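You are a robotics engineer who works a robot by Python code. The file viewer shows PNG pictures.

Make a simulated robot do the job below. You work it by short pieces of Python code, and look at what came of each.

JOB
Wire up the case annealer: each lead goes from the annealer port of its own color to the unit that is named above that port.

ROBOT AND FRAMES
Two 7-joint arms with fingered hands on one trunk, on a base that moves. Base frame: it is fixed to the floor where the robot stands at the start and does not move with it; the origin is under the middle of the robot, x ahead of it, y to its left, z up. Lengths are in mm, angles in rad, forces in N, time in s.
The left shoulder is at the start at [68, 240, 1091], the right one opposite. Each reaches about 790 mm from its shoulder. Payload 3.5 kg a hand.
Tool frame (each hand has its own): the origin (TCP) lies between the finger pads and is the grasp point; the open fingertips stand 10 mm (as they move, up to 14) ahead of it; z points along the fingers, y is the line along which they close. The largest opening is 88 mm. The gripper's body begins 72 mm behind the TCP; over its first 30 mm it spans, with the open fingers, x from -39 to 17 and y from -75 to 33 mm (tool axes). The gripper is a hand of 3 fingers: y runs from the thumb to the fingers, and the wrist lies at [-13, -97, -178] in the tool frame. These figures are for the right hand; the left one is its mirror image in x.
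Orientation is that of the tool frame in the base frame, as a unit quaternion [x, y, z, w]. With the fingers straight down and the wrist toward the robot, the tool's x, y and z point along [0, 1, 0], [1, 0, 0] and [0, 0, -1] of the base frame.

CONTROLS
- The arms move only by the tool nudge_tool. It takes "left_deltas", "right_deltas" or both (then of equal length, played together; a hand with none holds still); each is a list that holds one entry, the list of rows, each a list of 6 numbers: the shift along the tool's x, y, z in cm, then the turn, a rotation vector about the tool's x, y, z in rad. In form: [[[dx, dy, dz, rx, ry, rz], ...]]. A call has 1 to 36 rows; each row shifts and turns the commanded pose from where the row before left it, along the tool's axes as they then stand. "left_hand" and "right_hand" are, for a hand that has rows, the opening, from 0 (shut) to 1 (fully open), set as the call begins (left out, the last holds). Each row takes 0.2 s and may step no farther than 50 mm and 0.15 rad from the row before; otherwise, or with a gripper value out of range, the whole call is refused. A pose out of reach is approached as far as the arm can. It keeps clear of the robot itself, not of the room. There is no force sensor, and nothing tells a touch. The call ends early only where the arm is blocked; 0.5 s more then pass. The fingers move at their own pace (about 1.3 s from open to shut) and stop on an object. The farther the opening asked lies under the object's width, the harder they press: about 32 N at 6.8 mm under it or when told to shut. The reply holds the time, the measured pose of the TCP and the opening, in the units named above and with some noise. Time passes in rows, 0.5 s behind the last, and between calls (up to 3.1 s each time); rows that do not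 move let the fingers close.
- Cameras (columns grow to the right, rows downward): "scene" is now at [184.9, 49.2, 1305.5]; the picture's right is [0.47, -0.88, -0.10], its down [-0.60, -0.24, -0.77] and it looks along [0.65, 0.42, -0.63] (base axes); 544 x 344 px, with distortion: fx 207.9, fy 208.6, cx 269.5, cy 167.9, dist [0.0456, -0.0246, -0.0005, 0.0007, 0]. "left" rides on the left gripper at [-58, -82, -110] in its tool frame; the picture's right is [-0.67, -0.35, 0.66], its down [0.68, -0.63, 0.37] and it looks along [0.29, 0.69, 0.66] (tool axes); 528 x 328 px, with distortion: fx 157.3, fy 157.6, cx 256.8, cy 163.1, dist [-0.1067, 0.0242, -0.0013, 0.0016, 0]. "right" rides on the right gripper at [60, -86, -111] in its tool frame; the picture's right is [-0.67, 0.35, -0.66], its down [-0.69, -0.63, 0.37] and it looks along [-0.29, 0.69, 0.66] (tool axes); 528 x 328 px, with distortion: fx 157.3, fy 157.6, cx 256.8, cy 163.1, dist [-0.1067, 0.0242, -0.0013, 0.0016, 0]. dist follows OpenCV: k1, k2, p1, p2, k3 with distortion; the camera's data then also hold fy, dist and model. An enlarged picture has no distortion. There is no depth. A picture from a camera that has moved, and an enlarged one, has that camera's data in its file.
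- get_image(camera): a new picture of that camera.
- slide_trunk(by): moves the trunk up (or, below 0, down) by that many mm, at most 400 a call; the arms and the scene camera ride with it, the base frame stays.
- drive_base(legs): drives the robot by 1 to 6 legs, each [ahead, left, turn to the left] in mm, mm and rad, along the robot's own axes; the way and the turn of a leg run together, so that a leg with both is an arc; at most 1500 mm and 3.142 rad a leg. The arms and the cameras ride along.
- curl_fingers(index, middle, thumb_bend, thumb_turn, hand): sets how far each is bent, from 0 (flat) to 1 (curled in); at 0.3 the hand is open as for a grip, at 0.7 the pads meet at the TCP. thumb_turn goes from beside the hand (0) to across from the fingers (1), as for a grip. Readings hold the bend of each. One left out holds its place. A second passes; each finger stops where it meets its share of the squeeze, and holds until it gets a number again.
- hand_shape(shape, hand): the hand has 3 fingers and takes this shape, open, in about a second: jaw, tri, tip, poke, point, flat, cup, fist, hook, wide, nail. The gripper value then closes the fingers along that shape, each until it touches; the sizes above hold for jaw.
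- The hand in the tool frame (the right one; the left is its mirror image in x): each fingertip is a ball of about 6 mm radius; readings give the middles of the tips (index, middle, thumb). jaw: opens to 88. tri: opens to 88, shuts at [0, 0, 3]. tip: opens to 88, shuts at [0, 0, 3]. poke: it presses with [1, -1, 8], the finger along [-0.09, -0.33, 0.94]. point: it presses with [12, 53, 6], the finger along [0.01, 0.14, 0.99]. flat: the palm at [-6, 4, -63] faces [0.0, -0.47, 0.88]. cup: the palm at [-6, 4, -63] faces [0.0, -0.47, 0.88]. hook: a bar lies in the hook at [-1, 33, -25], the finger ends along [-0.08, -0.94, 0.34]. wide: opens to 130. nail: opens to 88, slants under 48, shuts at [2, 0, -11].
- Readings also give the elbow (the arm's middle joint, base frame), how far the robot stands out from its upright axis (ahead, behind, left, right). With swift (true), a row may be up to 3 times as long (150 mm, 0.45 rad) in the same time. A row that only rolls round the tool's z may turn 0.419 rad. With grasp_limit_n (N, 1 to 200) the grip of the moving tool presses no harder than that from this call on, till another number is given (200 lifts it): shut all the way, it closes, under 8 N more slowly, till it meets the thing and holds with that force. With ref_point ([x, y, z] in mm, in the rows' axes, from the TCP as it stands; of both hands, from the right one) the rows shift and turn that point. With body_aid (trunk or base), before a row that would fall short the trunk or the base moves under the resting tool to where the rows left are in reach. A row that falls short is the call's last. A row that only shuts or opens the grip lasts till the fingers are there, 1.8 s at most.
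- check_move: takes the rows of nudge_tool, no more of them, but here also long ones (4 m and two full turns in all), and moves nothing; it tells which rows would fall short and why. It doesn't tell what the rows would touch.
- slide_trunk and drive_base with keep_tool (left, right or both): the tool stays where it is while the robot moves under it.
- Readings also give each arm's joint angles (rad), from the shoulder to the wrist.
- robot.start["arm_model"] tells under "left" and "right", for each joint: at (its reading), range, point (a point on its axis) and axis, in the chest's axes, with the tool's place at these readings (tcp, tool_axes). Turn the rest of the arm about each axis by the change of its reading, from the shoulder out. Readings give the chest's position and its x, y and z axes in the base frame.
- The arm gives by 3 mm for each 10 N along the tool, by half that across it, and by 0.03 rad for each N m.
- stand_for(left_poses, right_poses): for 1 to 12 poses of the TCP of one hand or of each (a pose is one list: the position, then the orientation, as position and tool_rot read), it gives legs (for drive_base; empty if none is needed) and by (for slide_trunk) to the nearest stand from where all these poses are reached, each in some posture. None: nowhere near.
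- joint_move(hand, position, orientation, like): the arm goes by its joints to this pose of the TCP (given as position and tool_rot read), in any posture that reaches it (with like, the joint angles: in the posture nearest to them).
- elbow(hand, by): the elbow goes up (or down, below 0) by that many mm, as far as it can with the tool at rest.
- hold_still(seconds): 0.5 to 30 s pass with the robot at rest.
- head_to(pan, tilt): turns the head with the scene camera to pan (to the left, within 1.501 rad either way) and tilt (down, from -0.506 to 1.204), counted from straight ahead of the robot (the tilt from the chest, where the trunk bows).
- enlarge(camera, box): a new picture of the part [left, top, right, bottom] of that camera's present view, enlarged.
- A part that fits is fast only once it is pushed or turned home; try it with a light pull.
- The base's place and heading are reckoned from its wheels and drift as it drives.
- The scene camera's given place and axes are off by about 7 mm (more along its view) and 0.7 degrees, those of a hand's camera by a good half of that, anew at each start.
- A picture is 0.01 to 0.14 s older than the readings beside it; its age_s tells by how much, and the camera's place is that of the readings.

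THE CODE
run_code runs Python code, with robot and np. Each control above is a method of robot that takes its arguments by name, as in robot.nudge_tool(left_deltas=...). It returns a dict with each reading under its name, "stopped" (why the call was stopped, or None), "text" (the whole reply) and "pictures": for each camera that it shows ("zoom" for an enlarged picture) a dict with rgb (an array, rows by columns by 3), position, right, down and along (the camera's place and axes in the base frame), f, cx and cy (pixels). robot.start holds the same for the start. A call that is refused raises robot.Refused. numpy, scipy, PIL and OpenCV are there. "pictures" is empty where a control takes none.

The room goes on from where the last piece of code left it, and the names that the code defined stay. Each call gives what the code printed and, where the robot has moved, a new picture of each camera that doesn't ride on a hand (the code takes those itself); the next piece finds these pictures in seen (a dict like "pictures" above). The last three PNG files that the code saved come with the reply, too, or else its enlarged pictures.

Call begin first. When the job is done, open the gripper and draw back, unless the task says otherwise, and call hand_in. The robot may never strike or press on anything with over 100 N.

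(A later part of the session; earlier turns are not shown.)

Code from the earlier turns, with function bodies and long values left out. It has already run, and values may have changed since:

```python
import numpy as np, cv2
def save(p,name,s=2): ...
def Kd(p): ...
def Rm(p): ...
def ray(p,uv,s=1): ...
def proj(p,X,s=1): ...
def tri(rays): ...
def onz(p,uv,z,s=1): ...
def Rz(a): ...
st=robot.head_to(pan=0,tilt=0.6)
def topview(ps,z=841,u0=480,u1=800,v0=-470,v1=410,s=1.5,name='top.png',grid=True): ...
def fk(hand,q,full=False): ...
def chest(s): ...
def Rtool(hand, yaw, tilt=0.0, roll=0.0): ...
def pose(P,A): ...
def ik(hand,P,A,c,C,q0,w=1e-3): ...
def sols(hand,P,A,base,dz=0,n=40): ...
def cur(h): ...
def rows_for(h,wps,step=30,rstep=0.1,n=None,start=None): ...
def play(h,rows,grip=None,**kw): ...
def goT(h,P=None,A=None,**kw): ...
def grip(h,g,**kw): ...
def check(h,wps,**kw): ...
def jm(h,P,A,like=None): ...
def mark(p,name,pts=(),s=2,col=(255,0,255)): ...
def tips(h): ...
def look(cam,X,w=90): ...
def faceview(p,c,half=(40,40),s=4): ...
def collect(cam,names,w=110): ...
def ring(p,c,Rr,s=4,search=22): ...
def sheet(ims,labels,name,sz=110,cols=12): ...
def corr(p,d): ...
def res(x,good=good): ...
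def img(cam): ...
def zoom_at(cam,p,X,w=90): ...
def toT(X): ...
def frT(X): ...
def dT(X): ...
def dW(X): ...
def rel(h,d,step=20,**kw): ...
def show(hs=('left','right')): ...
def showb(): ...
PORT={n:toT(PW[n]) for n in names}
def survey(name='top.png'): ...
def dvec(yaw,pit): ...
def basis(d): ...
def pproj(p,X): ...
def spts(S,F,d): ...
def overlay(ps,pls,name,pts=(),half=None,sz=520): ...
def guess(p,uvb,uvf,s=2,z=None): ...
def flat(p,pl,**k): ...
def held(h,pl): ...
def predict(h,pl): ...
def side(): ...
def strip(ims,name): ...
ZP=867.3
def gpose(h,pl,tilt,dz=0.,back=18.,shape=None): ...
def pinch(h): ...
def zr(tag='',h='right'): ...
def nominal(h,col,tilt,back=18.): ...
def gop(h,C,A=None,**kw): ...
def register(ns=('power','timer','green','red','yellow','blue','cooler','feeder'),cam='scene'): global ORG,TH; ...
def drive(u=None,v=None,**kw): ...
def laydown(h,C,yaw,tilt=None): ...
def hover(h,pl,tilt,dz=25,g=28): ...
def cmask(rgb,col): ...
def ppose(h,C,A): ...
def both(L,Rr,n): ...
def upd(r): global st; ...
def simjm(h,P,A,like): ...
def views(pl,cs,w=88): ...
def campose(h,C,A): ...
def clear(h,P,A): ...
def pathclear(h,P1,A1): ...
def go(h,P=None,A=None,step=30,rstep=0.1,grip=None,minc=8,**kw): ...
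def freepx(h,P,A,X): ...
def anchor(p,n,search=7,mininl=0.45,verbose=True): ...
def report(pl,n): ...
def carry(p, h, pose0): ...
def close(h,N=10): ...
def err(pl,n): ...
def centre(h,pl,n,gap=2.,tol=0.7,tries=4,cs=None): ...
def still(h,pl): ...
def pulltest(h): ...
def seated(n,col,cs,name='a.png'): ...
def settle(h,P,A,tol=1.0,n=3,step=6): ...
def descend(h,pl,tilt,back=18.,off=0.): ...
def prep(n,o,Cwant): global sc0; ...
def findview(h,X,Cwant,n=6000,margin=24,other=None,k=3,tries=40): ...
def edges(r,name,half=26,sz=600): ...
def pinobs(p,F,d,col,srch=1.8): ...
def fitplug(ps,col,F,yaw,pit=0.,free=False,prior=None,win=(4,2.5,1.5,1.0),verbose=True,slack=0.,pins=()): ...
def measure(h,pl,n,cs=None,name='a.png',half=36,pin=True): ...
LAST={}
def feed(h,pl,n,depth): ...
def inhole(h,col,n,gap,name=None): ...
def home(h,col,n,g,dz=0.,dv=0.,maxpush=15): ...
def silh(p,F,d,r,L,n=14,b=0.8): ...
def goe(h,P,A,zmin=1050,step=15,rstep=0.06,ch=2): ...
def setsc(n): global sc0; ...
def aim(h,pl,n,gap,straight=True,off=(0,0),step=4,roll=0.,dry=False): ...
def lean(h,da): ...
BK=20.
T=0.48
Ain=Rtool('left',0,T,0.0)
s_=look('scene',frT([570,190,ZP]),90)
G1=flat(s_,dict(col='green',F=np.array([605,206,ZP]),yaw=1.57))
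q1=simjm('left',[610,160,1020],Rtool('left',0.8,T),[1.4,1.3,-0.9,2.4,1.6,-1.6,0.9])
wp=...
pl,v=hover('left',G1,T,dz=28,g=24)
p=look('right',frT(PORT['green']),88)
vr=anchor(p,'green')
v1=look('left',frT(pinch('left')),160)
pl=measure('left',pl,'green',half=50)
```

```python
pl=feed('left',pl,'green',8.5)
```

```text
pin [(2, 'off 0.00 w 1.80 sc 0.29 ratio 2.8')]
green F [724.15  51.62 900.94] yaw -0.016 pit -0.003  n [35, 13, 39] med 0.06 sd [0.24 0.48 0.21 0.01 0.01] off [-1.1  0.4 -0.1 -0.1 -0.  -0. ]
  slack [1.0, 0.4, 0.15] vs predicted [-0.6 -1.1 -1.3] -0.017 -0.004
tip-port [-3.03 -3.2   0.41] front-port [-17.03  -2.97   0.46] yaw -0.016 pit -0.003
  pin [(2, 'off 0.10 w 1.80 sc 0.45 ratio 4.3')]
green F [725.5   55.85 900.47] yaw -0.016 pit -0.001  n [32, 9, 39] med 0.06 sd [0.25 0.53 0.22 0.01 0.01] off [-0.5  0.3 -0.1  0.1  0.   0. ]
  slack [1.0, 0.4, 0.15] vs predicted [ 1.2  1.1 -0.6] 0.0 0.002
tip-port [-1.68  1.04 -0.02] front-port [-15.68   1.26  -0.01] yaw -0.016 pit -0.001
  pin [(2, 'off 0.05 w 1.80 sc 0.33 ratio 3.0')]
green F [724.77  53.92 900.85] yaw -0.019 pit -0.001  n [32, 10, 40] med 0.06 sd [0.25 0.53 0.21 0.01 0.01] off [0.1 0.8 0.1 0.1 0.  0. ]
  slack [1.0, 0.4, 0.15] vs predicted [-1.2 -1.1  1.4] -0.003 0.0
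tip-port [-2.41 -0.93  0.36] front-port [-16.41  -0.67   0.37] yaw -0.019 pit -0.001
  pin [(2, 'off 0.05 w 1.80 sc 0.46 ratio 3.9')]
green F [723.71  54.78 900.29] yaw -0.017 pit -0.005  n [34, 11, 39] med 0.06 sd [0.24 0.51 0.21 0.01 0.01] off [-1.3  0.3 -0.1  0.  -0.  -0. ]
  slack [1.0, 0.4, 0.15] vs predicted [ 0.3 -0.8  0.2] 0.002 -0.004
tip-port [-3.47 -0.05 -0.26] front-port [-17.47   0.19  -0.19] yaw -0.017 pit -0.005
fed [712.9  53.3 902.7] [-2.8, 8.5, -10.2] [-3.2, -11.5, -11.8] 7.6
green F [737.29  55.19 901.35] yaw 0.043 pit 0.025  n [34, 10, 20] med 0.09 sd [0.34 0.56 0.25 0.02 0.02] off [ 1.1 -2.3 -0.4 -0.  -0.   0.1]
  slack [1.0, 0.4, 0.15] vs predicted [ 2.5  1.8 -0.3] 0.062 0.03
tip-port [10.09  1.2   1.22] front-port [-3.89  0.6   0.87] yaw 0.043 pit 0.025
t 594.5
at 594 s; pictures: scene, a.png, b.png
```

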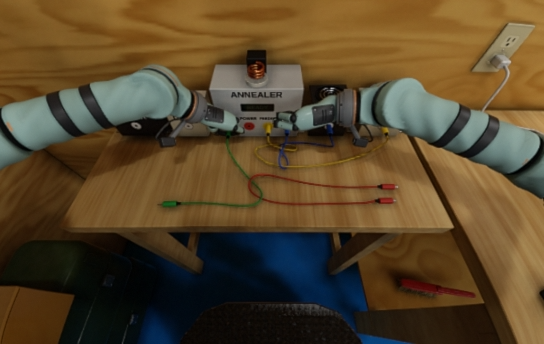

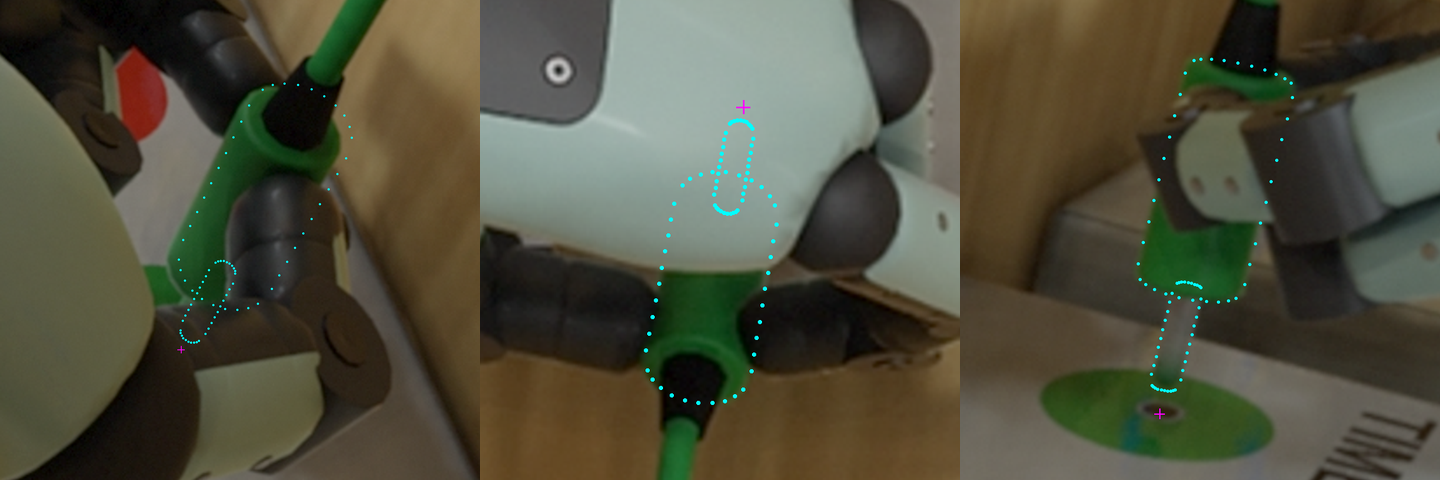

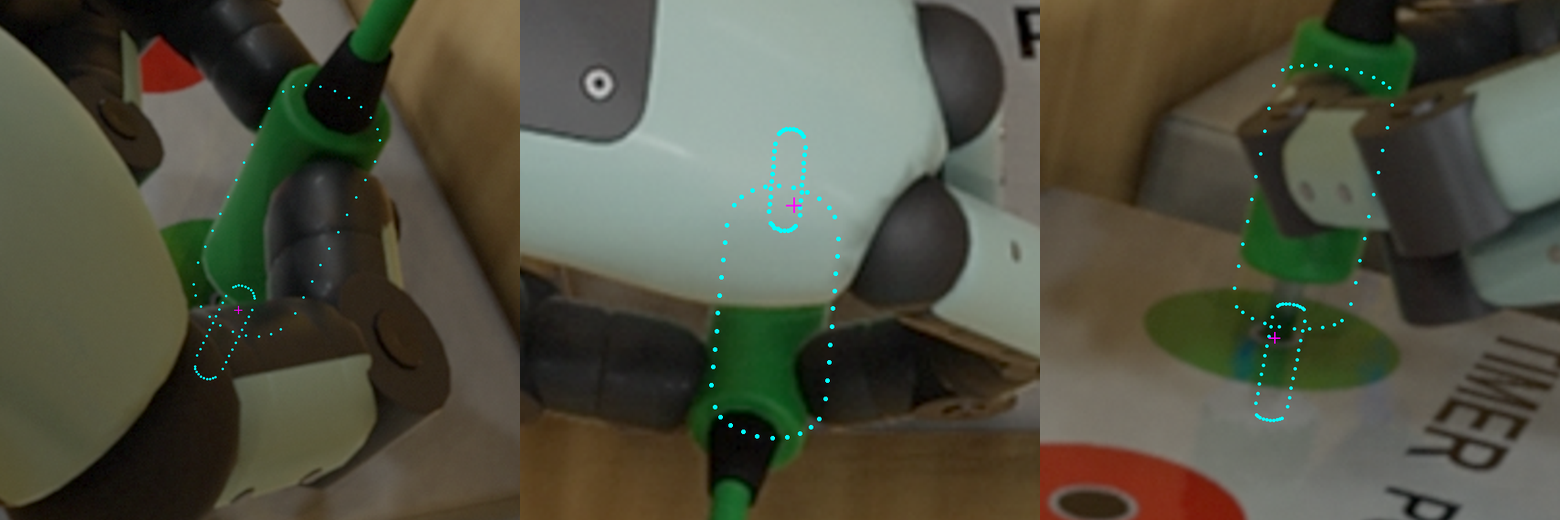

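```python
NOFRONT=True
rel('left',[4,0,0],step=1.5,minc=2)
print(inhole('left','green','green',5,'a.png'))
```

```text
  gap 6.18 yaw -0.035 pit -0.005 pinch [-25.7  -1.8   1.7] w 8.3
6.181262921279767
at 595 s; pictures: scene, a.png
```

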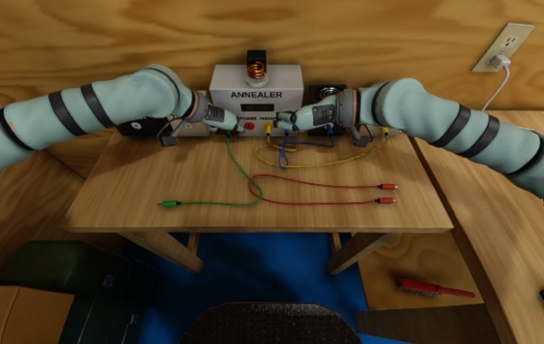

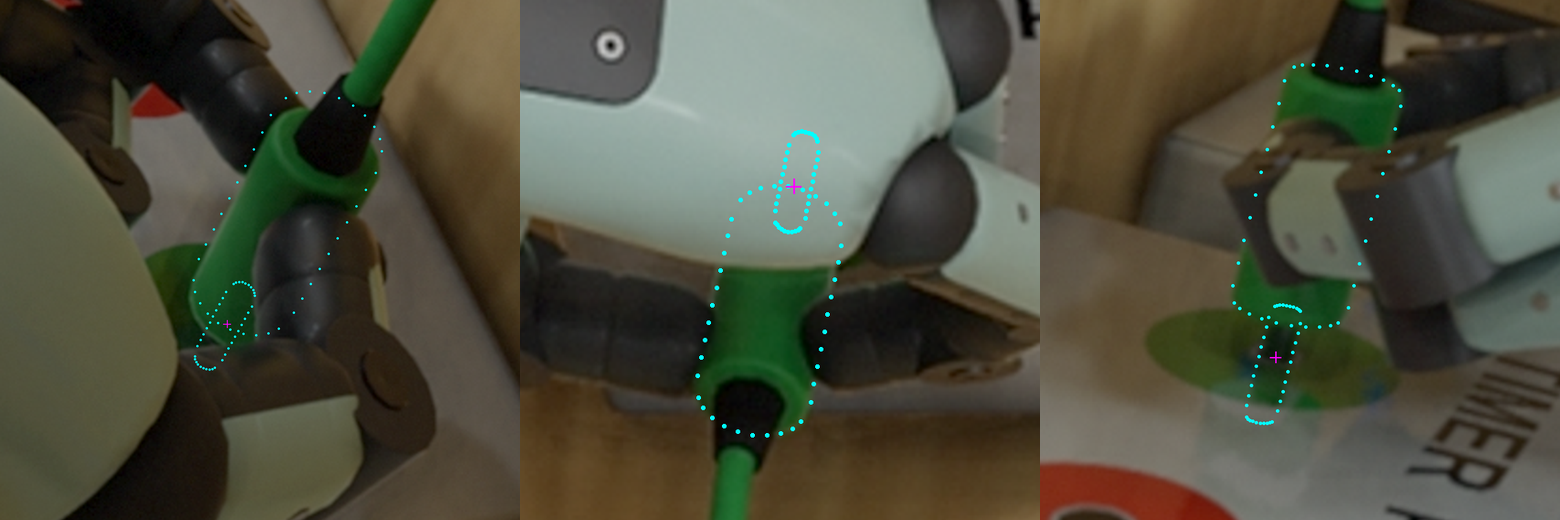

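```python
grip('left',0.,grasp_limit_n=30)
g=6.0
for d in (4,3,2,2):
    rel('left',[d,0,0],step=1.5,minc=1.5)
    g=inhole('left','green','green',max(g-d*0.8,0.3),'a.png')
    if g<0.9: break
show()
```

```text
gap 4.44 yaw 0.012 pit 0.001 pinch [-23.9  -2.1   2.2] w 5.5
  gap 0.28 yaw 0.013 pit 0.009 pinch [-19.1  -3.1   1.1] w 5.3
left T [728.5  51.  892. ] yaw 0.011 tilt 0.416 roll -0.000 w 5.3 elbow [ 483.  369. 1078.] q [ 1.4   1.06 -1.14  1.76  1.81 -0.91 -0.5 ]
right T [683.6 -76.3 983.4] yaw 0.242 tilt 1.034 roll 0.218 w 21.0 elbow [ 462. -490. 1037.] q [ 1.18  1.06 -0.9   1.93  2.28 -0.55 -1.73]
at 598 s; pictures: scene, a.png
```

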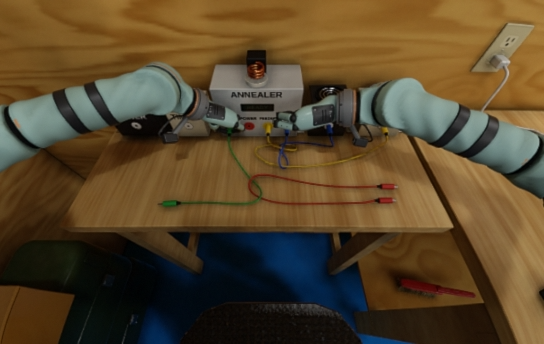

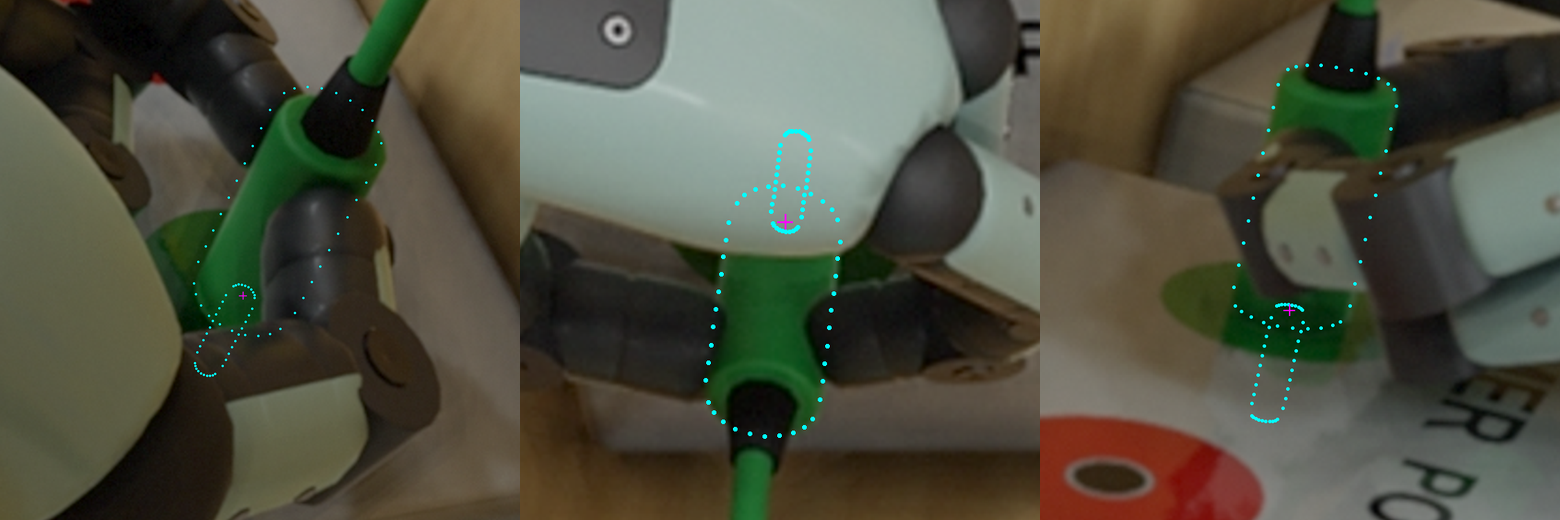

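```python
rel('left',[1,0,0],step=1.5,minc=1.5)
inhole('left','green','green',0.3)
rel('left',[-2,0,0],step=1.5,minc=1.5)
pulltest('left')
rel('left',[-12,0,35],minc=1.5)
rel('left',[-45,50,40])
print(seated('green','green',('scene','left','right')))
show()
```

```text
84,  75,  64],
        [ 84,  75,  64],
        ...,
        [ 94,  84,  72],
        [ 94,  84,  72],
        [ 94,  84,  72]],

       [[ 84,  75,  63],
        [ 84,  75,  63],
        [ 84,  75,  64],
        ...,
        [ 93,  84,  72],
        [ 94,  84,  72],
        [ 94,  84,  72]],

       [[ 84,  75,  63],
        [ 84,  75,  63],
        [ 84,  75,  64],
        ...,
        [ 93,  84,  72],
        [ 94,  84,  72],
        [ 94,  84,  72]]], shape=(216, 216, 3), dtype=uint8)}, {'position': array([ 440.296,  395.183, 1050.281]), 'right': array([-0.459,  0.181, -0.87 ]), 'down': array([ 0.462,  0.885, -0.06 ]), 'along': array([ 0.759, -0.429, -0.49 ]), 'f': 920.3, 'cx': 184.0, 'cy': -27.5, 'age_s': 0.047, 'rgb': array([[[  4,   5,   4],
        [  4,   6,   5],
        [  4,   6,   4],
        ...,
        [130, 100,  58],
        [127,  98,  57],
        [125,  97,  55]],

       [[  5,   5,   4],
        [  4,   4,   4],
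        [  5,   6,   4],
        ...,
        [128,  99,  57],
        [125,  97,  55],
        [126,  98,  54]],

       [[ 11,  10,   9],
        [  8,   8,   7],
        [  5,   5,   4],
        ...,
        [126,  98,  54],
        [126,  98,  55],
        [126,  98,  54]],

       ...,

       [[ 43,  42,  29],
        [ 43,  42,  27],
        [ 44,  43,  27],
        ...,
        [ 70,  46,  18],
        [ 73,  49,  22],
        [ 71,  48,  20]],

       [[ 42,  42,  29],
        [ 43,  43,  28],
        [ 43,  43,  27],
        ...,
        [ 71,  46,  19],
        [ 71,  47,  19],
        [ 72,  49,  21]],

       [[ 40,  41,  27],
        [ 43,  44,  28],
        [ 42,  43,  26],
        ...,
        [ 71,  46,  18],
        [ 71,  47,  20],
        [ 71,  48,  20]]], shape=(328, 528, 3), dtype=uint8), 'raw': {'position': array([ 452.5,  391.8, 1045.5]), 'right': array([-0.457,  0.18 , -0.871]), 'down': array([ 0.458,  0.887, -0.057]), 'along': array([ 0.763, -0.425, -0.487]), 'f': 920.3, 'cx': 184.0, 'cy': -27.5, 'age_s': 0.047, 'rgb': array([[[  4,   5,   4],
        [  4,   6,   5],
        [  4,   6,   4],
        ...,
        [130, 100,  58],
        [127,  98,  57],
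        [125,  97,  55]],

       [[  5,   5,   4],
        [  4,   4,   4],
        [  5,   6,   4],
        ...,
        [128,  99,  57],
        [125,  97,  55],
        [126,  98,  54]],

       [[ 11,  10,   9],
        [  8,   8,   7],
        [  5,   5,   4],
        ...,
        [126,  98,  54],
        [126,  98,  55],
        [126,  98,  54]],

       ...,

       [[ 43,  42,  29],
        [ 43,  42,  27],
        [ 44,  43,  27],
        ...,
        [ 70,  46,  18],
        [ 73,  49,  22],
        [ 71,  48,  20]],

       [[ 42,  42,  29],
        [ 43,  43,  28],
        [ 43,  43,  27],
        ...,
        [ 71,  46,  19],
        [ 71,  47,  19],
        [ 72,  49,  21]],

       [[ 40,  41,  27],
        [ 43,  44,  28],
        [ 42,  43,  26],
        ...,
        [ 71,  46,  18],
        [ 71,  47,  20],
        [ 71,  48,  20]]], shape=(328, 528, 3), dtype=uint8)}, 'cam': 'left', 'ringimg': array([[[ 21,  16,  12],
        [ 21,  17,  12],
        [ 21,  17,  13],
        ...,
        [128, 127, 122],
        [127, 127, 122],
        [127, 127, 122]],

       [[ 21,  17,  13],
        [ 21,  17,  13],
        [ 21,  17,  13],
        ...,
        [128, 127, 122],
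        [127, 127, 122],
        [127, 127, 122]],

       [[ 22,  17,  13],
        [ 22,  17,  13],
        [ 21,  17,  13],
        ...,
        [127, 127, 121],
        [127, 127, 121],
        [127, 127, 121]],

       ...,

       [[ 85,  79,  69],
        [ 85,  78,  68],
        [ 84,  78,  68],
        ...,
        [ 12,  12,  12],
        [ 12,  13,  12],
        [ 12,  13,  13]],

       [[ 84,  78,  68],
        [ 84,  78,  68],
        [ 84,  78,  67],
        ...,
        [ 12,  12,  11],
        [ 12,  12,  12],
        [ 12,  12,  12]],

       [[ 84,  78,  68],
        [ 84,  78,  68],
        [ 84,  77,  67],
        ...,
        [ 12,  12,  11],
        [ 12,  12,  11],
        [ 12,  12,  12]]], shape=(216, 216, 3), dtype=uint8)}, {'position': array([658.607,  43.341, 972.204]), 'right': array([-0.254, -0.144,  0.956]), 'down': array([0.942, 0.187, 0.279]), 'along': array([-0.219,  0.972,  0.088]), 'f': 879.9, 'cx': 616.3, 'cy': 69.0, 'age_s': 0.037, 'rgb': array([[[107,  80,  43],
        [107,  81,  45],
        [106,  81,  43],
        ...,
        [ 78,  52,  20],
        [ 78,  53,  20],
        [ 78,  53,  20]],

       [[108,  82,  44],
        [107,  82,  45],
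        [108,  83,  46],
        ...,
        [ 77,  50,  18],
        [ 79,  53,  21],
        [ 78,  54,  21]],

       [[107,  83,  45],
        [107,  82,  45],
        [107,  83,  46],
        ...,
        [ 78,  52,  20],
        [ 78,  53,  21],
        [ 78,  54,  21]],

       ...,

       [[ 71,  62,  50],
        [ 68,  60,  48],
        [ 69,  61,  48],
        ...,
        [ 15,  10,   5],
        [ 13,   9,   5],
        [ 15,  10,   6]],

       [[ 71,  62,  50],
        [ 69,  61,  48],
        [ 69,  61,  48],
        ...,
        [ 14,   9,   4],
        [ 14,  10,   5],
        [ 13,   9,   4]],

       [[ 72,  63,  51],
        [ 70,  62,  50],
        [ 68,  60,  47],
        ...,
        [ 14,   9,   4],
        [ 14,   9,   4],
        [ 14,   9,   4]]], shape=(328, 528, 3), dtype=uint8), 'raw': {'position': array([663.5,  44.6, 963.9]), 'right': array([-0.258, -0.143,  0.956]), 'down': array([0.941, 0.185, 0.282]), 'along': array([-0.217,  0.972,  0.087]), 'f': 879.9, 'cx': 616.3, 'cy': 69.0, 'age_s': 0.037, 'rgb': array([[[107,  80,  43],
        [107,  81,  45],
        [106,  81,  43],
        ...,
        [ 78,  52,  20],
        [ 78,  53,  20],
        [ 78,  53,  20]],

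       [[108,  82,  44],
        [107,  82,  45],
        [108,  83,  46],
        ...,
        [ 77,  50,  18],
        [ 79,  53,  21],
        [ 78,  54,  21]],

       [[107,  83,  45],
        [107,  82,  45],
        [107,  83,  46],
        ...,
        [ 78,  52,  20],
        [ 78,  53,  21],
        [ 78,  54,  21]],

       ...,

       [[ 71,  62,  50],
        [ 68,  60,  48],
        [ 69,  61,  48],
        ...,
        [ 15,  10,   5],
        [ 13,   9,   5],
        [ 15,  10,   6]],

       [[ 71,  62,  50],
        [ 69,  61,  48],
        [ 69,  61,  48],
        ...,
        [ 14,   9,   4],
        [ 14,  10,   5],
        [ 13,   9,   4]],

       [[ 72,  63,  51],
        [ 70,  62,  50],
        [ 68,  60,  47],
        ...,
        [ 14,   9,   4],
        [ 14,   9,   4],
        [ 14,   9,   4]]], shape=(328, 528, 3), dtype=uint8)}, 'cam': 'right', 'ringimg': array([[[104, 103,  96],
        [104, 103,  96],
        [103, 103,  96],
        ...,
        [107, 109, 103],
        [106, 108, 102],
        [106, 107, 102]],

       [[104, 103,  96],
        [104, 103,  96],
        [103, 103,  96],
        ...,
        [107, 109, 103],
        [106, 108, 102],
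        [106, 107, 102]],

       [[104, 103,  96],
        [103, 103,  96],
        [103, 103,  95],
        ...,
        [107, 108, 103],
        [106, 107, 102],
        [105, 107, 101]],

       ...,

       [[ 69,  64,  53],
        [ 69,  64,  53],
        [ 69,  63,  53],
        ...,
        [ 15,  14,  11],
        [ 12,  11,   9],
        [ 11,  11,   9]],

       [[ 69,  63,  53],
        [ 69,  63,  53],
        [ 69,  63,  53],
        ...,
        [  9,   9,   7],
        [  8,   8,   6],
        [  8,   8,   6]],

       [[ 69,  63,  53],
        [ 69,  63,  53],
        [ 68,  63,  53],
        ...,
        [  8,   7,   6],
        [  7,   7,   5],
        [  7,   7,   5]]], shape=(216, 216, 3), dtype=uint8)}])
left T [669.5 103.6 969. ] yaw 0.013 tilt 0.420 roll -0.001 w 20.9 elbow [ 428.  425. 1134.] q [ 1.46  1.37 -1.08  2.04  2.   -0.97 -0.45]
right T [682.  -75.7 982.8] yaw 0.244 tilt 1.032 roll 0.218 w 21.0 elbow [ 460. -493. 1036.] q [ 1.18  1.06 -0.9   1.94  2.28 -0.54 -1.72]
at 606 s; pictures: scene, a.png
```

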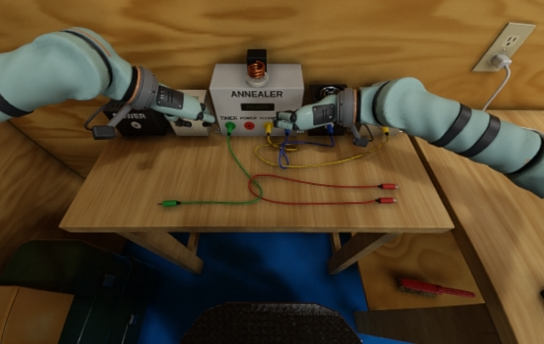

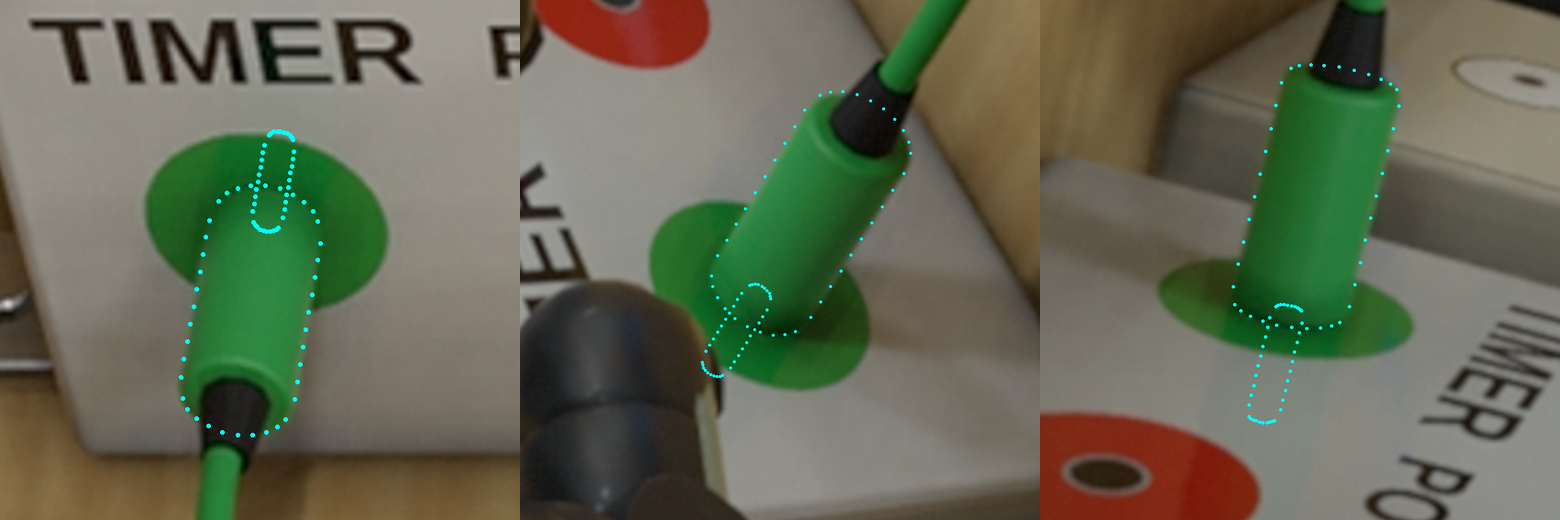

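```python
NOFRONT=False
_=survey('a.png')
```

```text
at 606 s; pictures: a.png
```

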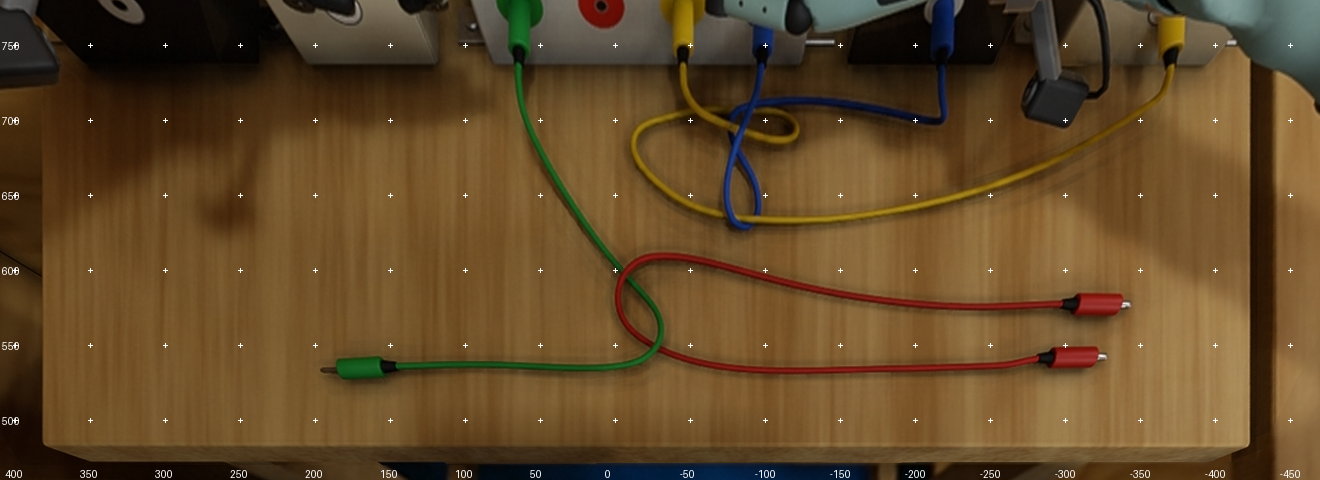

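```python
rel('left',[-10,40,40])
r=drive(u=75)
register()
show()
p=look('scene',frT(np.array([560,-315,867.])),100)
save(p,'a.png',2)
R1=flat(p,dict(col='red',F=np.array([577,-338,ZP]),yaw=-1.57))
R2=flat(p,dict(col='red',F=np.array([543,-321,ZP]),yaw=-1.54))
print({k:v for k,v in R1.items() if k in('F','yaw')} if isinstance(R1,dict) else type(R1),{k:v for k,v in R2.items() if k in('F','yaw')} if isinstance(R2,dict) else type(R2))
```

```text
reg ['timer', 'green', 'red', 'yellow', 'blue'] [0.695 0.363 0.   ] 0.3992 res 0.18
base [ 75.732 -51.013] -0.001 chest z 1093.7 t 608.9
left T [ 577.3  146.3 1008.3] yaw 0.012 tilt 0.416 roll 0.000 w 20.9 elbow [ 310.  446. 1154.] q [ 1.46  1.52 -1.    2.04  2.22 -1.05 -0.57]
right T [604.8 -75.4 981.2] yaw 0.239 tilt 1.033 roll 0.218 w 21.0 elbow [ 383. -490. 1033.] q [ 1.18  1.06 -0.9   1.93  2.28 -0.54 -1.72]
red F [ 576.23 -333.81  867.3 ] yaw -1.584 pit 0.001  n [65] med 0.06 sd [0.13 0.15 0.01 0.01 0.01] 
red F [ 541.61 -317.95  867.3 ] yaw -1.554 pit 0.002  n [66] med 0.08 sd [0.13 0.15 0.01 0.01 0.01] 
{'F': array([ 576.226, -333.806,  867.3  ]), 'yaw': np.float64(-1.5838923825478126)} {'F': array([ 541.612, -317.95 ,  867.3  ]), 'yaw': np.float64(-1.5537073252084612)}
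at 609 s; pictures: scene, a.png
```

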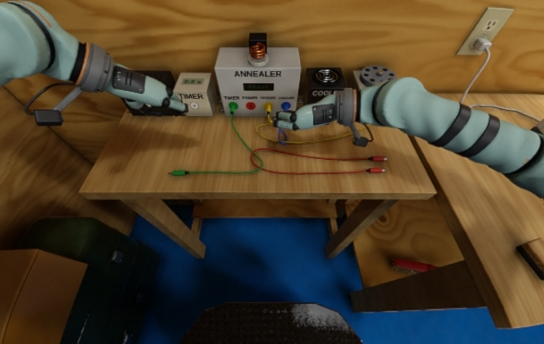

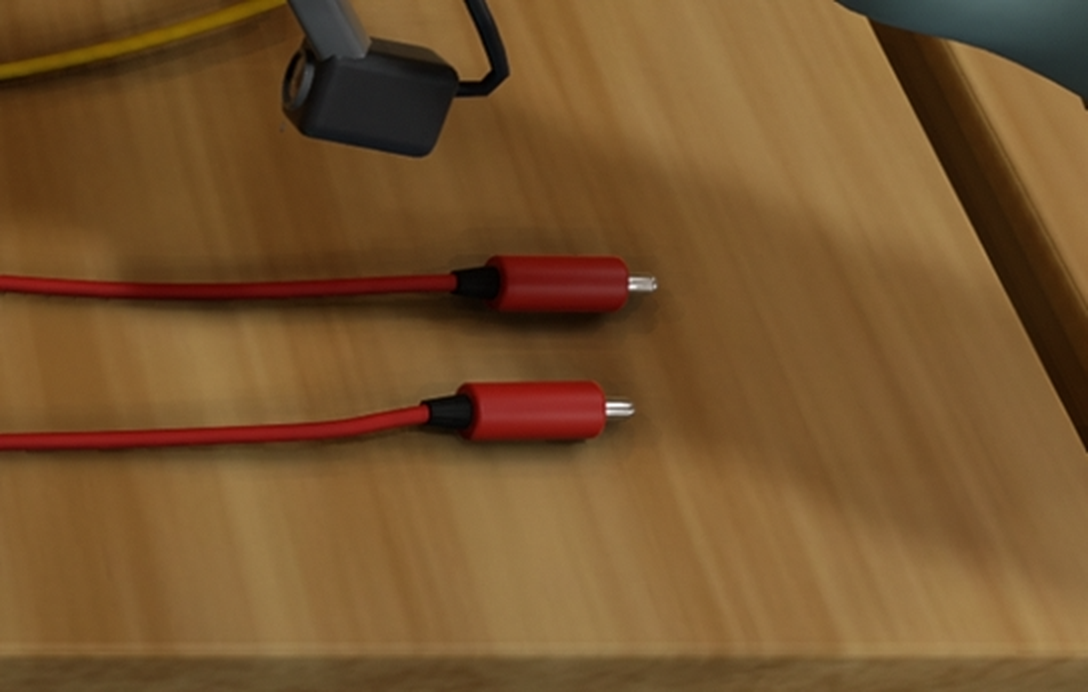

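```python
A=Rtool('right',0.,0.05,0)
P,A_=ppose('right',np.array([559.,-320,930]),A) if isinstance(ppose('right',np.array([559.,-320,930]),A),tuple) else (ppose('right',np.array([559.,-320,930]),A),A)
print(P,toT(P)); print(cur('right')[0]); print(pinch('right'), toT(pinch('right')))
print(gpose('right',R1,0.48,0,20)[0], toT(gpose('right',R1,0.48,0,20)[0]))
import dis
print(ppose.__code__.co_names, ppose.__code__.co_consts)
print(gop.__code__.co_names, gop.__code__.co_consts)
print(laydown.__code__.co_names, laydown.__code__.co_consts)
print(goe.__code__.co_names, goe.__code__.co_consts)
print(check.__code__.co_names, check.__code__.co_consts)
```

```text
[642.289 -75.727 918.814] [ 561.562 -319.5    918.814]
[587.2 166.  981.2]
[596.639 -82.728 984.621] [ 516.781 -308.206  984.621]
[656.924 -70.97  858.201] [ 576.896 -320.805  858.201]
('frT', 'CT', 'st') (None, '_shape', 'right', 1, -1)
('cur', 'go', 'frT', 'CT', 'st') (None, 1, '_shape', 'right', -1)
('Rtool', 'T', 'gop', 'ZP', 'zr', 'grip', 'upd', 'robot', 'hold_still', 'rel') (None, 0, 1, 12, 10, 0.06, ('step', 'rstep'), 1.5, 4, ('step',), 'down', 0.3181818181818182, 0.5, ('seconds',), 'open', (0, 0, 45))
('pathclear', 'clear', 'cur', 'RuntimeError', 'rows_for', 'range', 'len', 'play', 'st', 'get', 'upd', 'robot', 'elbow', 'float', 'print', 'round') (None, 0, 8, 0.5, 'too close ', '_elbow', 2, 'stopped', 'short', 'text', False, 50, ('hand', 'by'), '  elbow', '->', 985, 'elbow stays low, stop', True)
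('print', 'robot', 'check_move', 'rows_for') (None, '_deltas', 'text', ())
at 609 s; pictures: none, as the robot has not moved
```

```python
A=Rtool('right',0.,0.05,0)
x=ppose('right',np.array([559.,-320,930]),A); print(type(x))
Pw=x[0] if isinstance(x,tuple) else x
check('right',[(Pw,A),(Pw-np.array([0,0,61.]),A)])
goe('right',Pw,A,zmin=1040)
grip('right',0.,grasp_limit_n=10)
gop('right',np.array([559.,-320,895]),A)
show()
p=look('right',frT(np.array([559,-315,867.])),100); save(p,'a.png',2)
p=look('scene',frT(np.array([559,-315,880.])),100); save(p,'b.png',2)
```

```text
<class 'tuple'>
every row is in reach
right fingertips at the last pose, as now bent (base frame): [[633.0, -63.0, 870.0], [647.0, -78.0, 900.0], [647.0, -93.0, 871.0]]
left T [ 577.3  145.9 1008.8] yaw 0.013 tilt 0.417 roll 0.001 w 20.9 elbow [ 312.  447. 1157.] q [ 1.48  1.53 -1.04  2.04  2.22 -1.03 -0.58]
right T [ 562.9 -322.4  886.8] yaw -0.001 tilt 0.049 roll 0.002 w 0.0 elbow [ 314. -548. 1131.] q [ 1.39  1.48 -1.31  1.76  2.59 -1.17 -0.93]
at 620 s; pictures: scene, a.png, b.png
```

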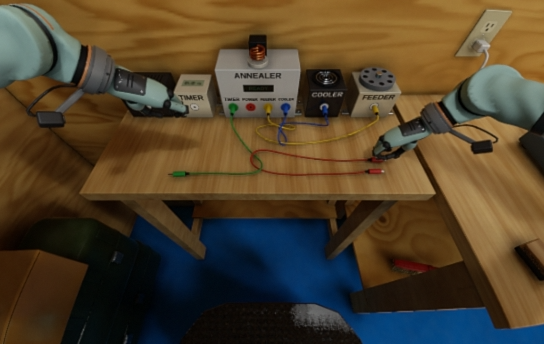

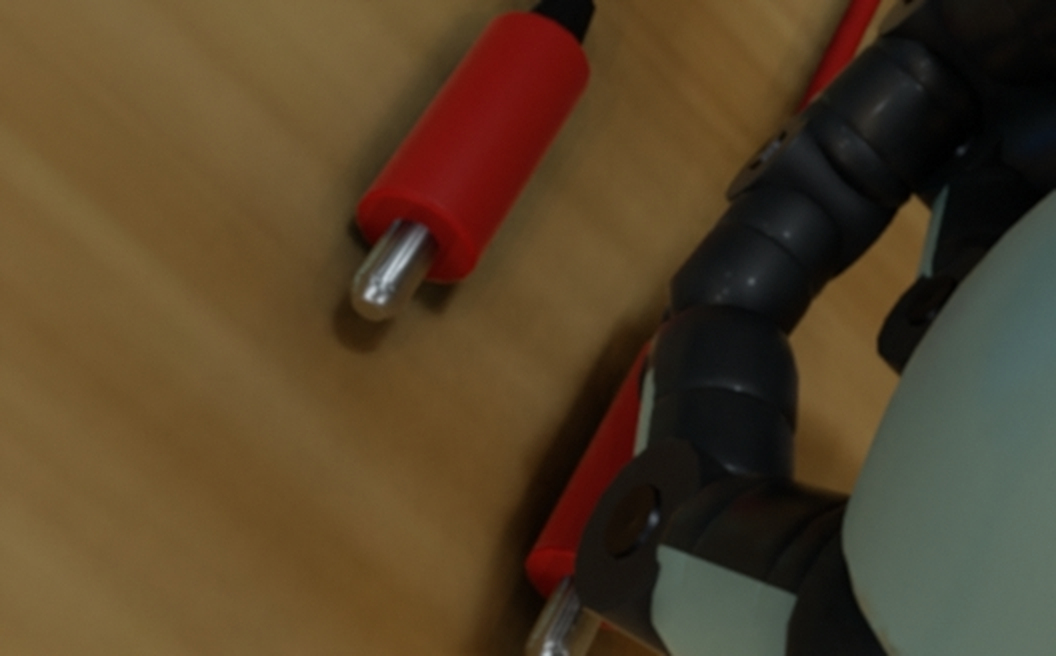

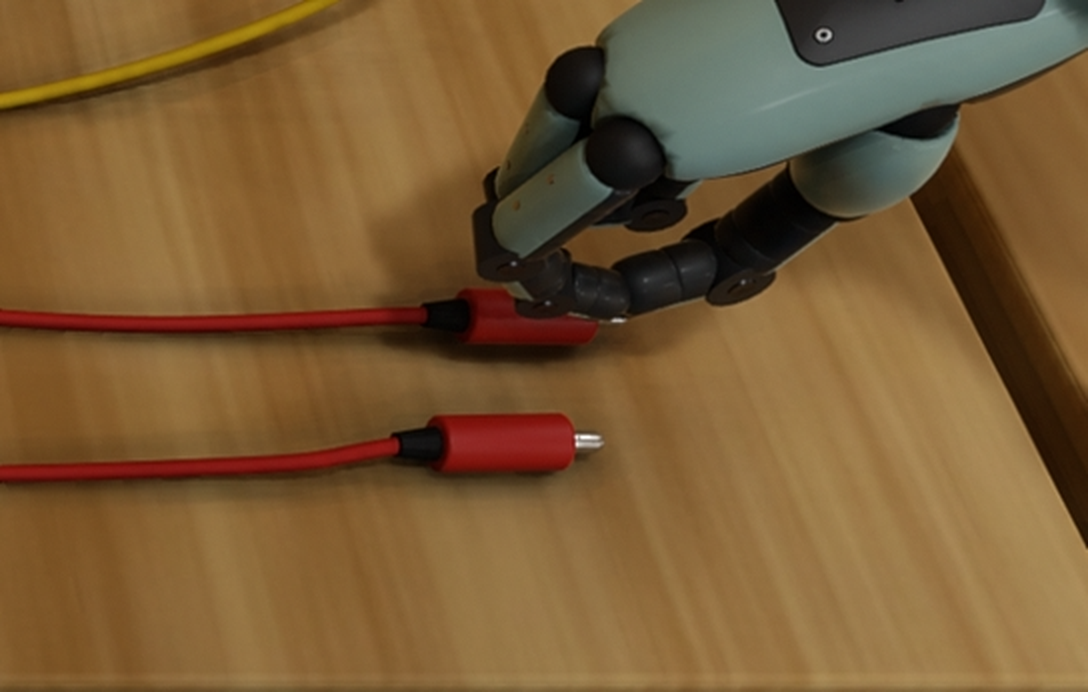

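```python
gop('right',np.array([559.,-319,870]),A,step=8)
zr('down','right')
gop('right',np.array([600.,-319,870]),A,step=6)
gop('right',np.array([593.,-319,870]),A,step=6)
gop('right',np.array([590.,-319,930]),A,step=15)
_=survey('a.png')
```

```text
down [ 556.6 -316.7  869.6] [3.3, 1.8, -11.2] [2.1, -6.2, -12.1] 0.0
at 626 s; pictures: scene, a.png
```

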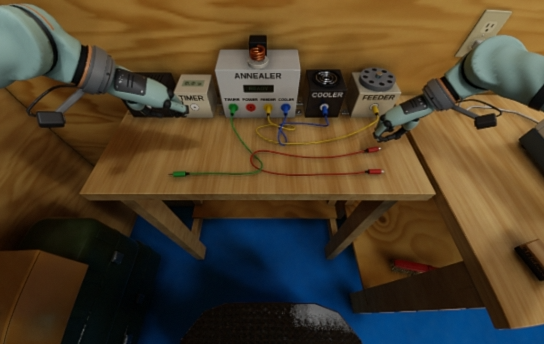

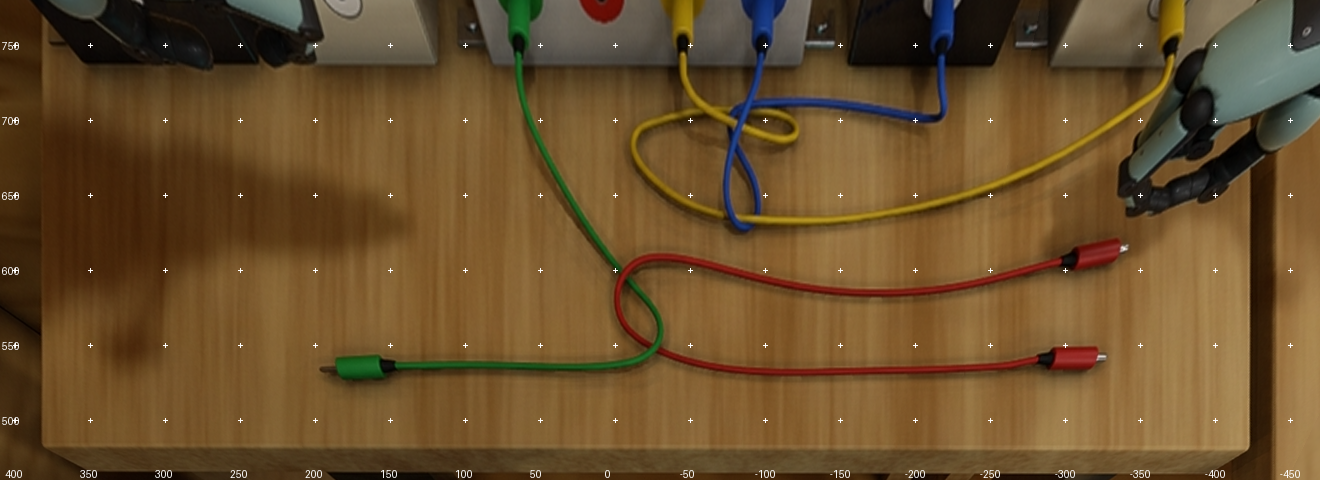

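```python
T=0.48;BK=20
p=look('scene',frT(np.array([610,-320,867.])),100)
R1=flat(p,dict(col='red',F=np.array([614,-335,ZP]),yaw=-1.35))
Al=Rtool('left',0.,0.42,0)
Pl=frT(np.array([580.,370,1030]))
check('left',[(Pl,Al)])
wp=[gpose('right',R1,T,55,BK),gpose('right',R1,T,0,BK),gpose('right',R1,T,60,BK),
    ppose('right',np.array([600,-200,950.]),Rtool('right',-0.8,T,0)),
    ppose('right',np.array([590,0,950.]),Rtool('right',0.,T,0)),
    ppose('right',np.array([640,225,930.]),Rtool('right',0.3,T,0)),
    ppose('right',np.array([640,225,868.]),Rtool('right',0.3,T,0))]
print(len(rows_for('right',wp,step=60,rstep=0.2)))
check('right',wp,step=60,rstep=0.2)
```

```text
red F [ 613.19 -332.73  867.3 ] yaw -1.362 pit 0.001  n [65] med 0.06 sd [0.13 0.16 0.01 0.01 0.01] 
every row is in reach
left fingertips at the last pose, as now bent (base frame): [[390.0, 549.0, 1038.0], [380.0, 565.0, 1069.0], [378.0, 579.0, 1038.0]]
23
right hand would fall short: row 21, 22, 23 (row 21: the arm would meet the other arm; short by 48.0 mm and 0.052 rad; the last pose is in reach with the trunk moved by -100.0 mm; with body_aid the robot looks for a place from which the rows are in reach)
right fingertips at the last pose, as now bent (base frame): [[500.0, 457.0, 867.0], [497.0, 449.0, 906.0], [506.0, 453.0, 870.0]]
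at 626 s; pictures: scene, 1481_zoom.png
```

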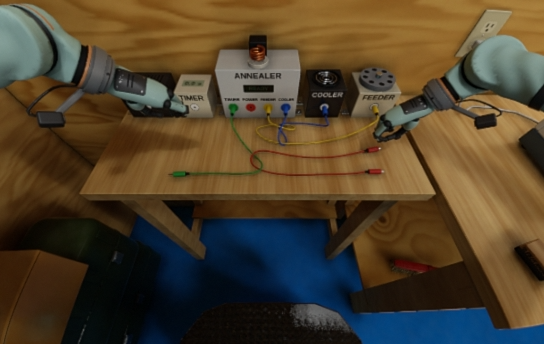

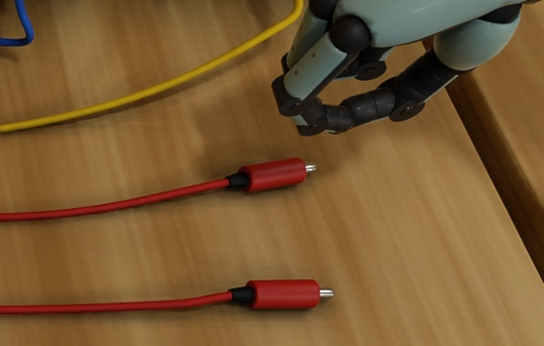

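```python
go('left',Pl,Al)
check('right',wp,step=60,rstep=0.2)
grip('right',22/88)
goe('right',*gpose('right',R1,T,55,BK),zmin=1040)
pl2,v=hover('right',R1,T,dz=28,g=22)
show()
print(R1['F'],pl2['F'],R1['yaw'],pl2['yaw'])
check('right',wp[1:],step=60,rstep=0.2)
```

```text
right hand would fall short: row 21, 22, 23 (row 21: the arm is stretched; short by 10.0 mm and 0.017 rad; the last pose is in reach with the trunk moved by -150.0 mm; with body_aid the robot looks for a place from which the rows are in reach)
right fingertips at the last pose, as now bent (base frame): [[502.0, 458.0, 867.0], [499.0, 450.0, 905.0], [508.0, 454.0, 869.0]]
red F [ 614.16 -332.2   867.3 ] yaw -1.362 pit 0.001  n [60] med 0.04 sd [0.14 0.22 0.01 0.01 0.01] 
right T [ 609.9 -321.5  885.1] yaw -1.366 tilt 0.489 roll -0.001 w 21.1 elbow [ 367. -506. 1146.] q [ 1.61  1.28 -1.59  2.12  1.17 -1.54  1.52]
left T [ 581.1  369.6 1028. ] yaw 0.004 tilt 0.418 roll -0.001 w 20.9 elbow [ 228.  473. 1179.] q [ 1.09  1.79 -0.82  1.55  2.86 -1.43 -1.28]
right T [ 609.9 -321.5  885.1] yaw -1.366 tilt 0.489 roll -0.001 w 21.1 elbow [ 367. -506. 1146.] q [ 1.61  1.28 -1.59  2.12  1.17 -1.54  1.52]
[ 613.192 -332.725  867.3  ] [ 614.155 -332.198  867.3  ] -1.3621314036200944 -1.3615897898178444
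right hand would fall short: row 13, 14, 15 (row 13: the arm is stretched; short by 10.0 mm and 0.017 rad; the last pose is in reach with the trunk moved by -150.0 mm; with body_aid the robot looks for a place from which the rows are in reach)
right fingertips at the last pose, as now bent (base frame): [[494.0, 471.0, 869.0], [503.0, 452.0, 900.0], [516.0, 444.0, 870.0]]
at 639 s; pictures: scene, 1502_zoom.png
```

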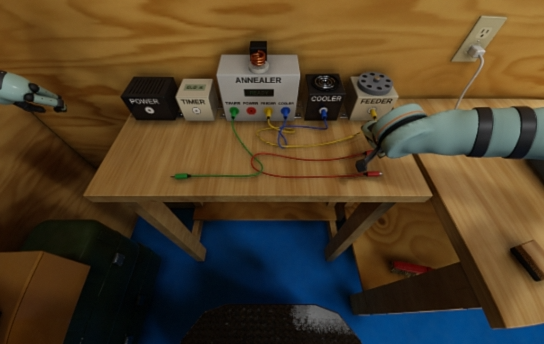

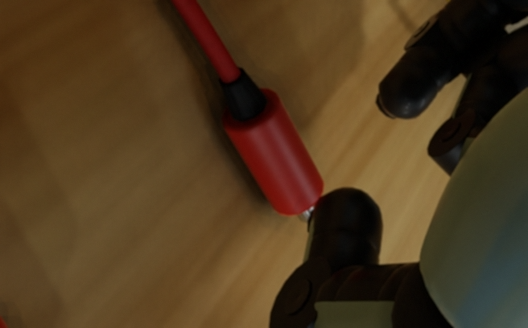

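```python
R1=dict(pl2); 
for C in ([630,175],[630,150],[620,185]):
    w2=wp[1:5]+[ppose('right',np.array([C[0],C[1],930.]),Rtool('right',0.3,T,0)),ppose('right',np.array([C[0],C[1],868.]),Rtool('right',0.3,T,0))]
    check('right',w2,step=60,rstep=0.2)
```

```text
every row is in reach
right fingertips at the last pose, as now bent (base frame): [[504.0, 421.0, 869.0], [513.0, 402.0, 900.0], [526.0, 394.0, 870.0]]
every row is in reach
right fingertips at the last pose, as now bent (base frame): [[514.0, 398.0, 869.0], [523.0, 379.0, 900.0], [536.0, 371.0, 870.0]]
every row is in reach
right fingertips at the last pose, as now bent (base frame): [[491.0, 426.0, 869.0], [500.0, 407.0, 900.0], [513.0, 399.0, 870.0]]
at 639 s; pictures: scene
```

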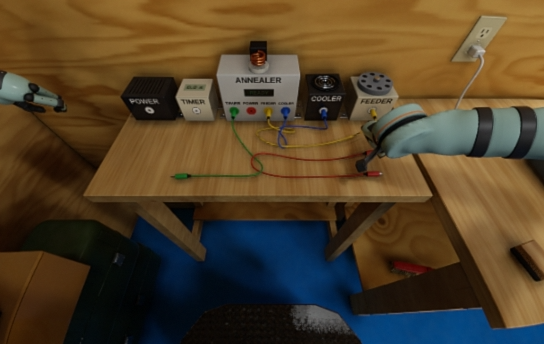

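```python
descend('right',R1,T,BK)
close('right',10)
rel('right',[0,0,12],step=6)
zr('lift','right')
p=look('right',frT(pinch('right')),70); save(p,'a.png',2)
show()
```

```text
down [ 609.5 -311.2  868.1] [2.6, 16.9, -10.3] [1.8, -17.9, -11.4] 21.1
  aim [ 610.  -312.6  867.3]
shut [ 609.6 -311.4  867.9] [3.5, 7.8, -10.3] [2.1, -12.8, -12.0] 9.7
t 644.0
lift [ 608.3 -314.2  880.6] [3.4, 8.1, -10.3] [2.1, -12.8, -12.0] 7.0
left T [ 581.   369.8 1027.9] yaw 0.004 tilt 0.418 roll -0.001 w 20.9 elbow [ 230.  473. 1176.] q [ 1.09  1.79 -0.82  1.55  2.86 -1.43 -1.28]
right T [ 610.2 -320.9  871.5] yaw -1.369 tilt 0.474 roll 0.001 w 7.0 elbow [ 369. -509. 1141.] q [ 1.57  1.27 -1.58  2.11  1.12 -1.52  1.54]
at 645 s; pictures: scene, a.png
```

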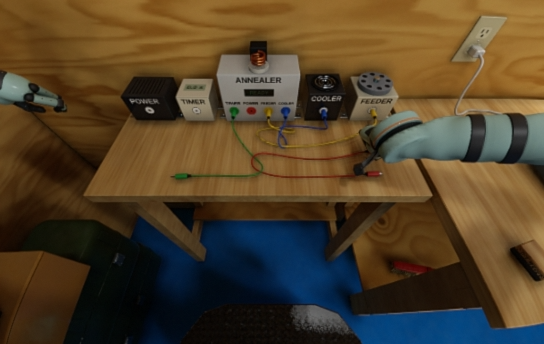

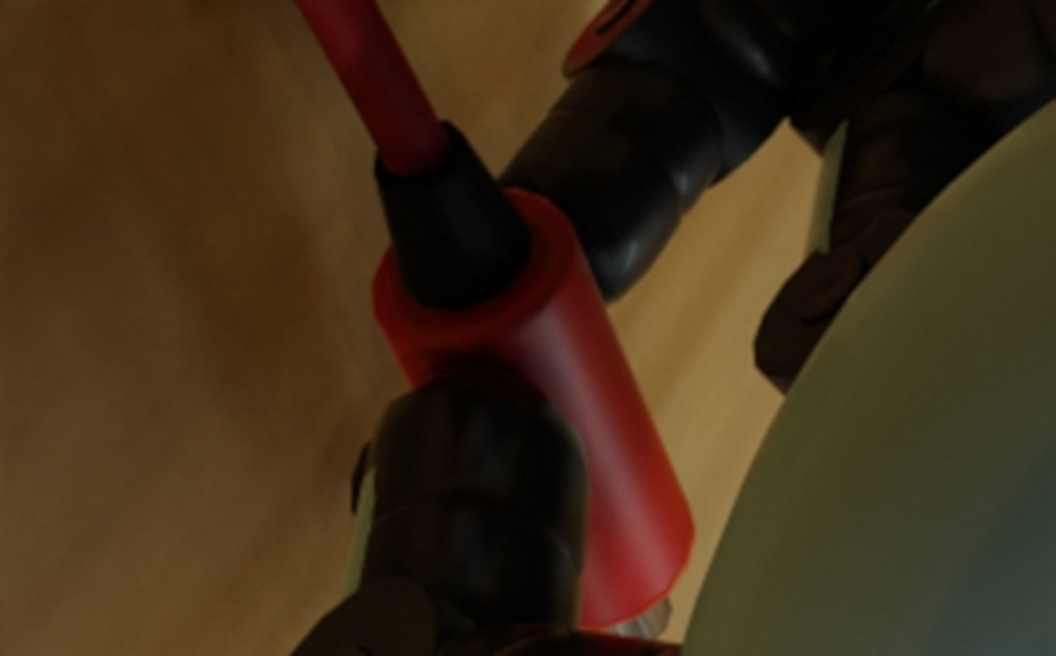

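```python
w2=[ppose('right',np.array([608,-305,925.]),Rtool('right',-1.3,T,0)),
    ppose('right',np.array([600,-190,940.]),Rtool('right',-0.7,T,0)),
    ppose('right',np.array([595,0,940.]),Rtool('right',0.1,T,0)),
    ppose('right',np.array([630,175,915.]),Rtool('right',0.3,T,0))]
rows=rows_for('right',w2,22,0.12); print(len(rows))
play('right',rows)
show()
p=look('right',frT(pinch('right')),70); save(p,'a.png',1)
```

```text
27
left T [ 581.   369.7 1028. ] yaw 0.004 tilt 0.418 roll -0.001 w 20.9 elbow [ 227.  472. 1176.] q [ 1.09  1.79 -0.82  1.56  2.85 -1.42 -1.28]
right T [635.1 180.1 904.1] yaw 0.304 tilt 0.477 roll -0.002 w 6.7 elbow [ 446. -185. 1090.] q [ 1.75  0.1  -1.3   0.91  1.92 -0.86 -0.74]
at 651 s; pictures: scene, a.png
```

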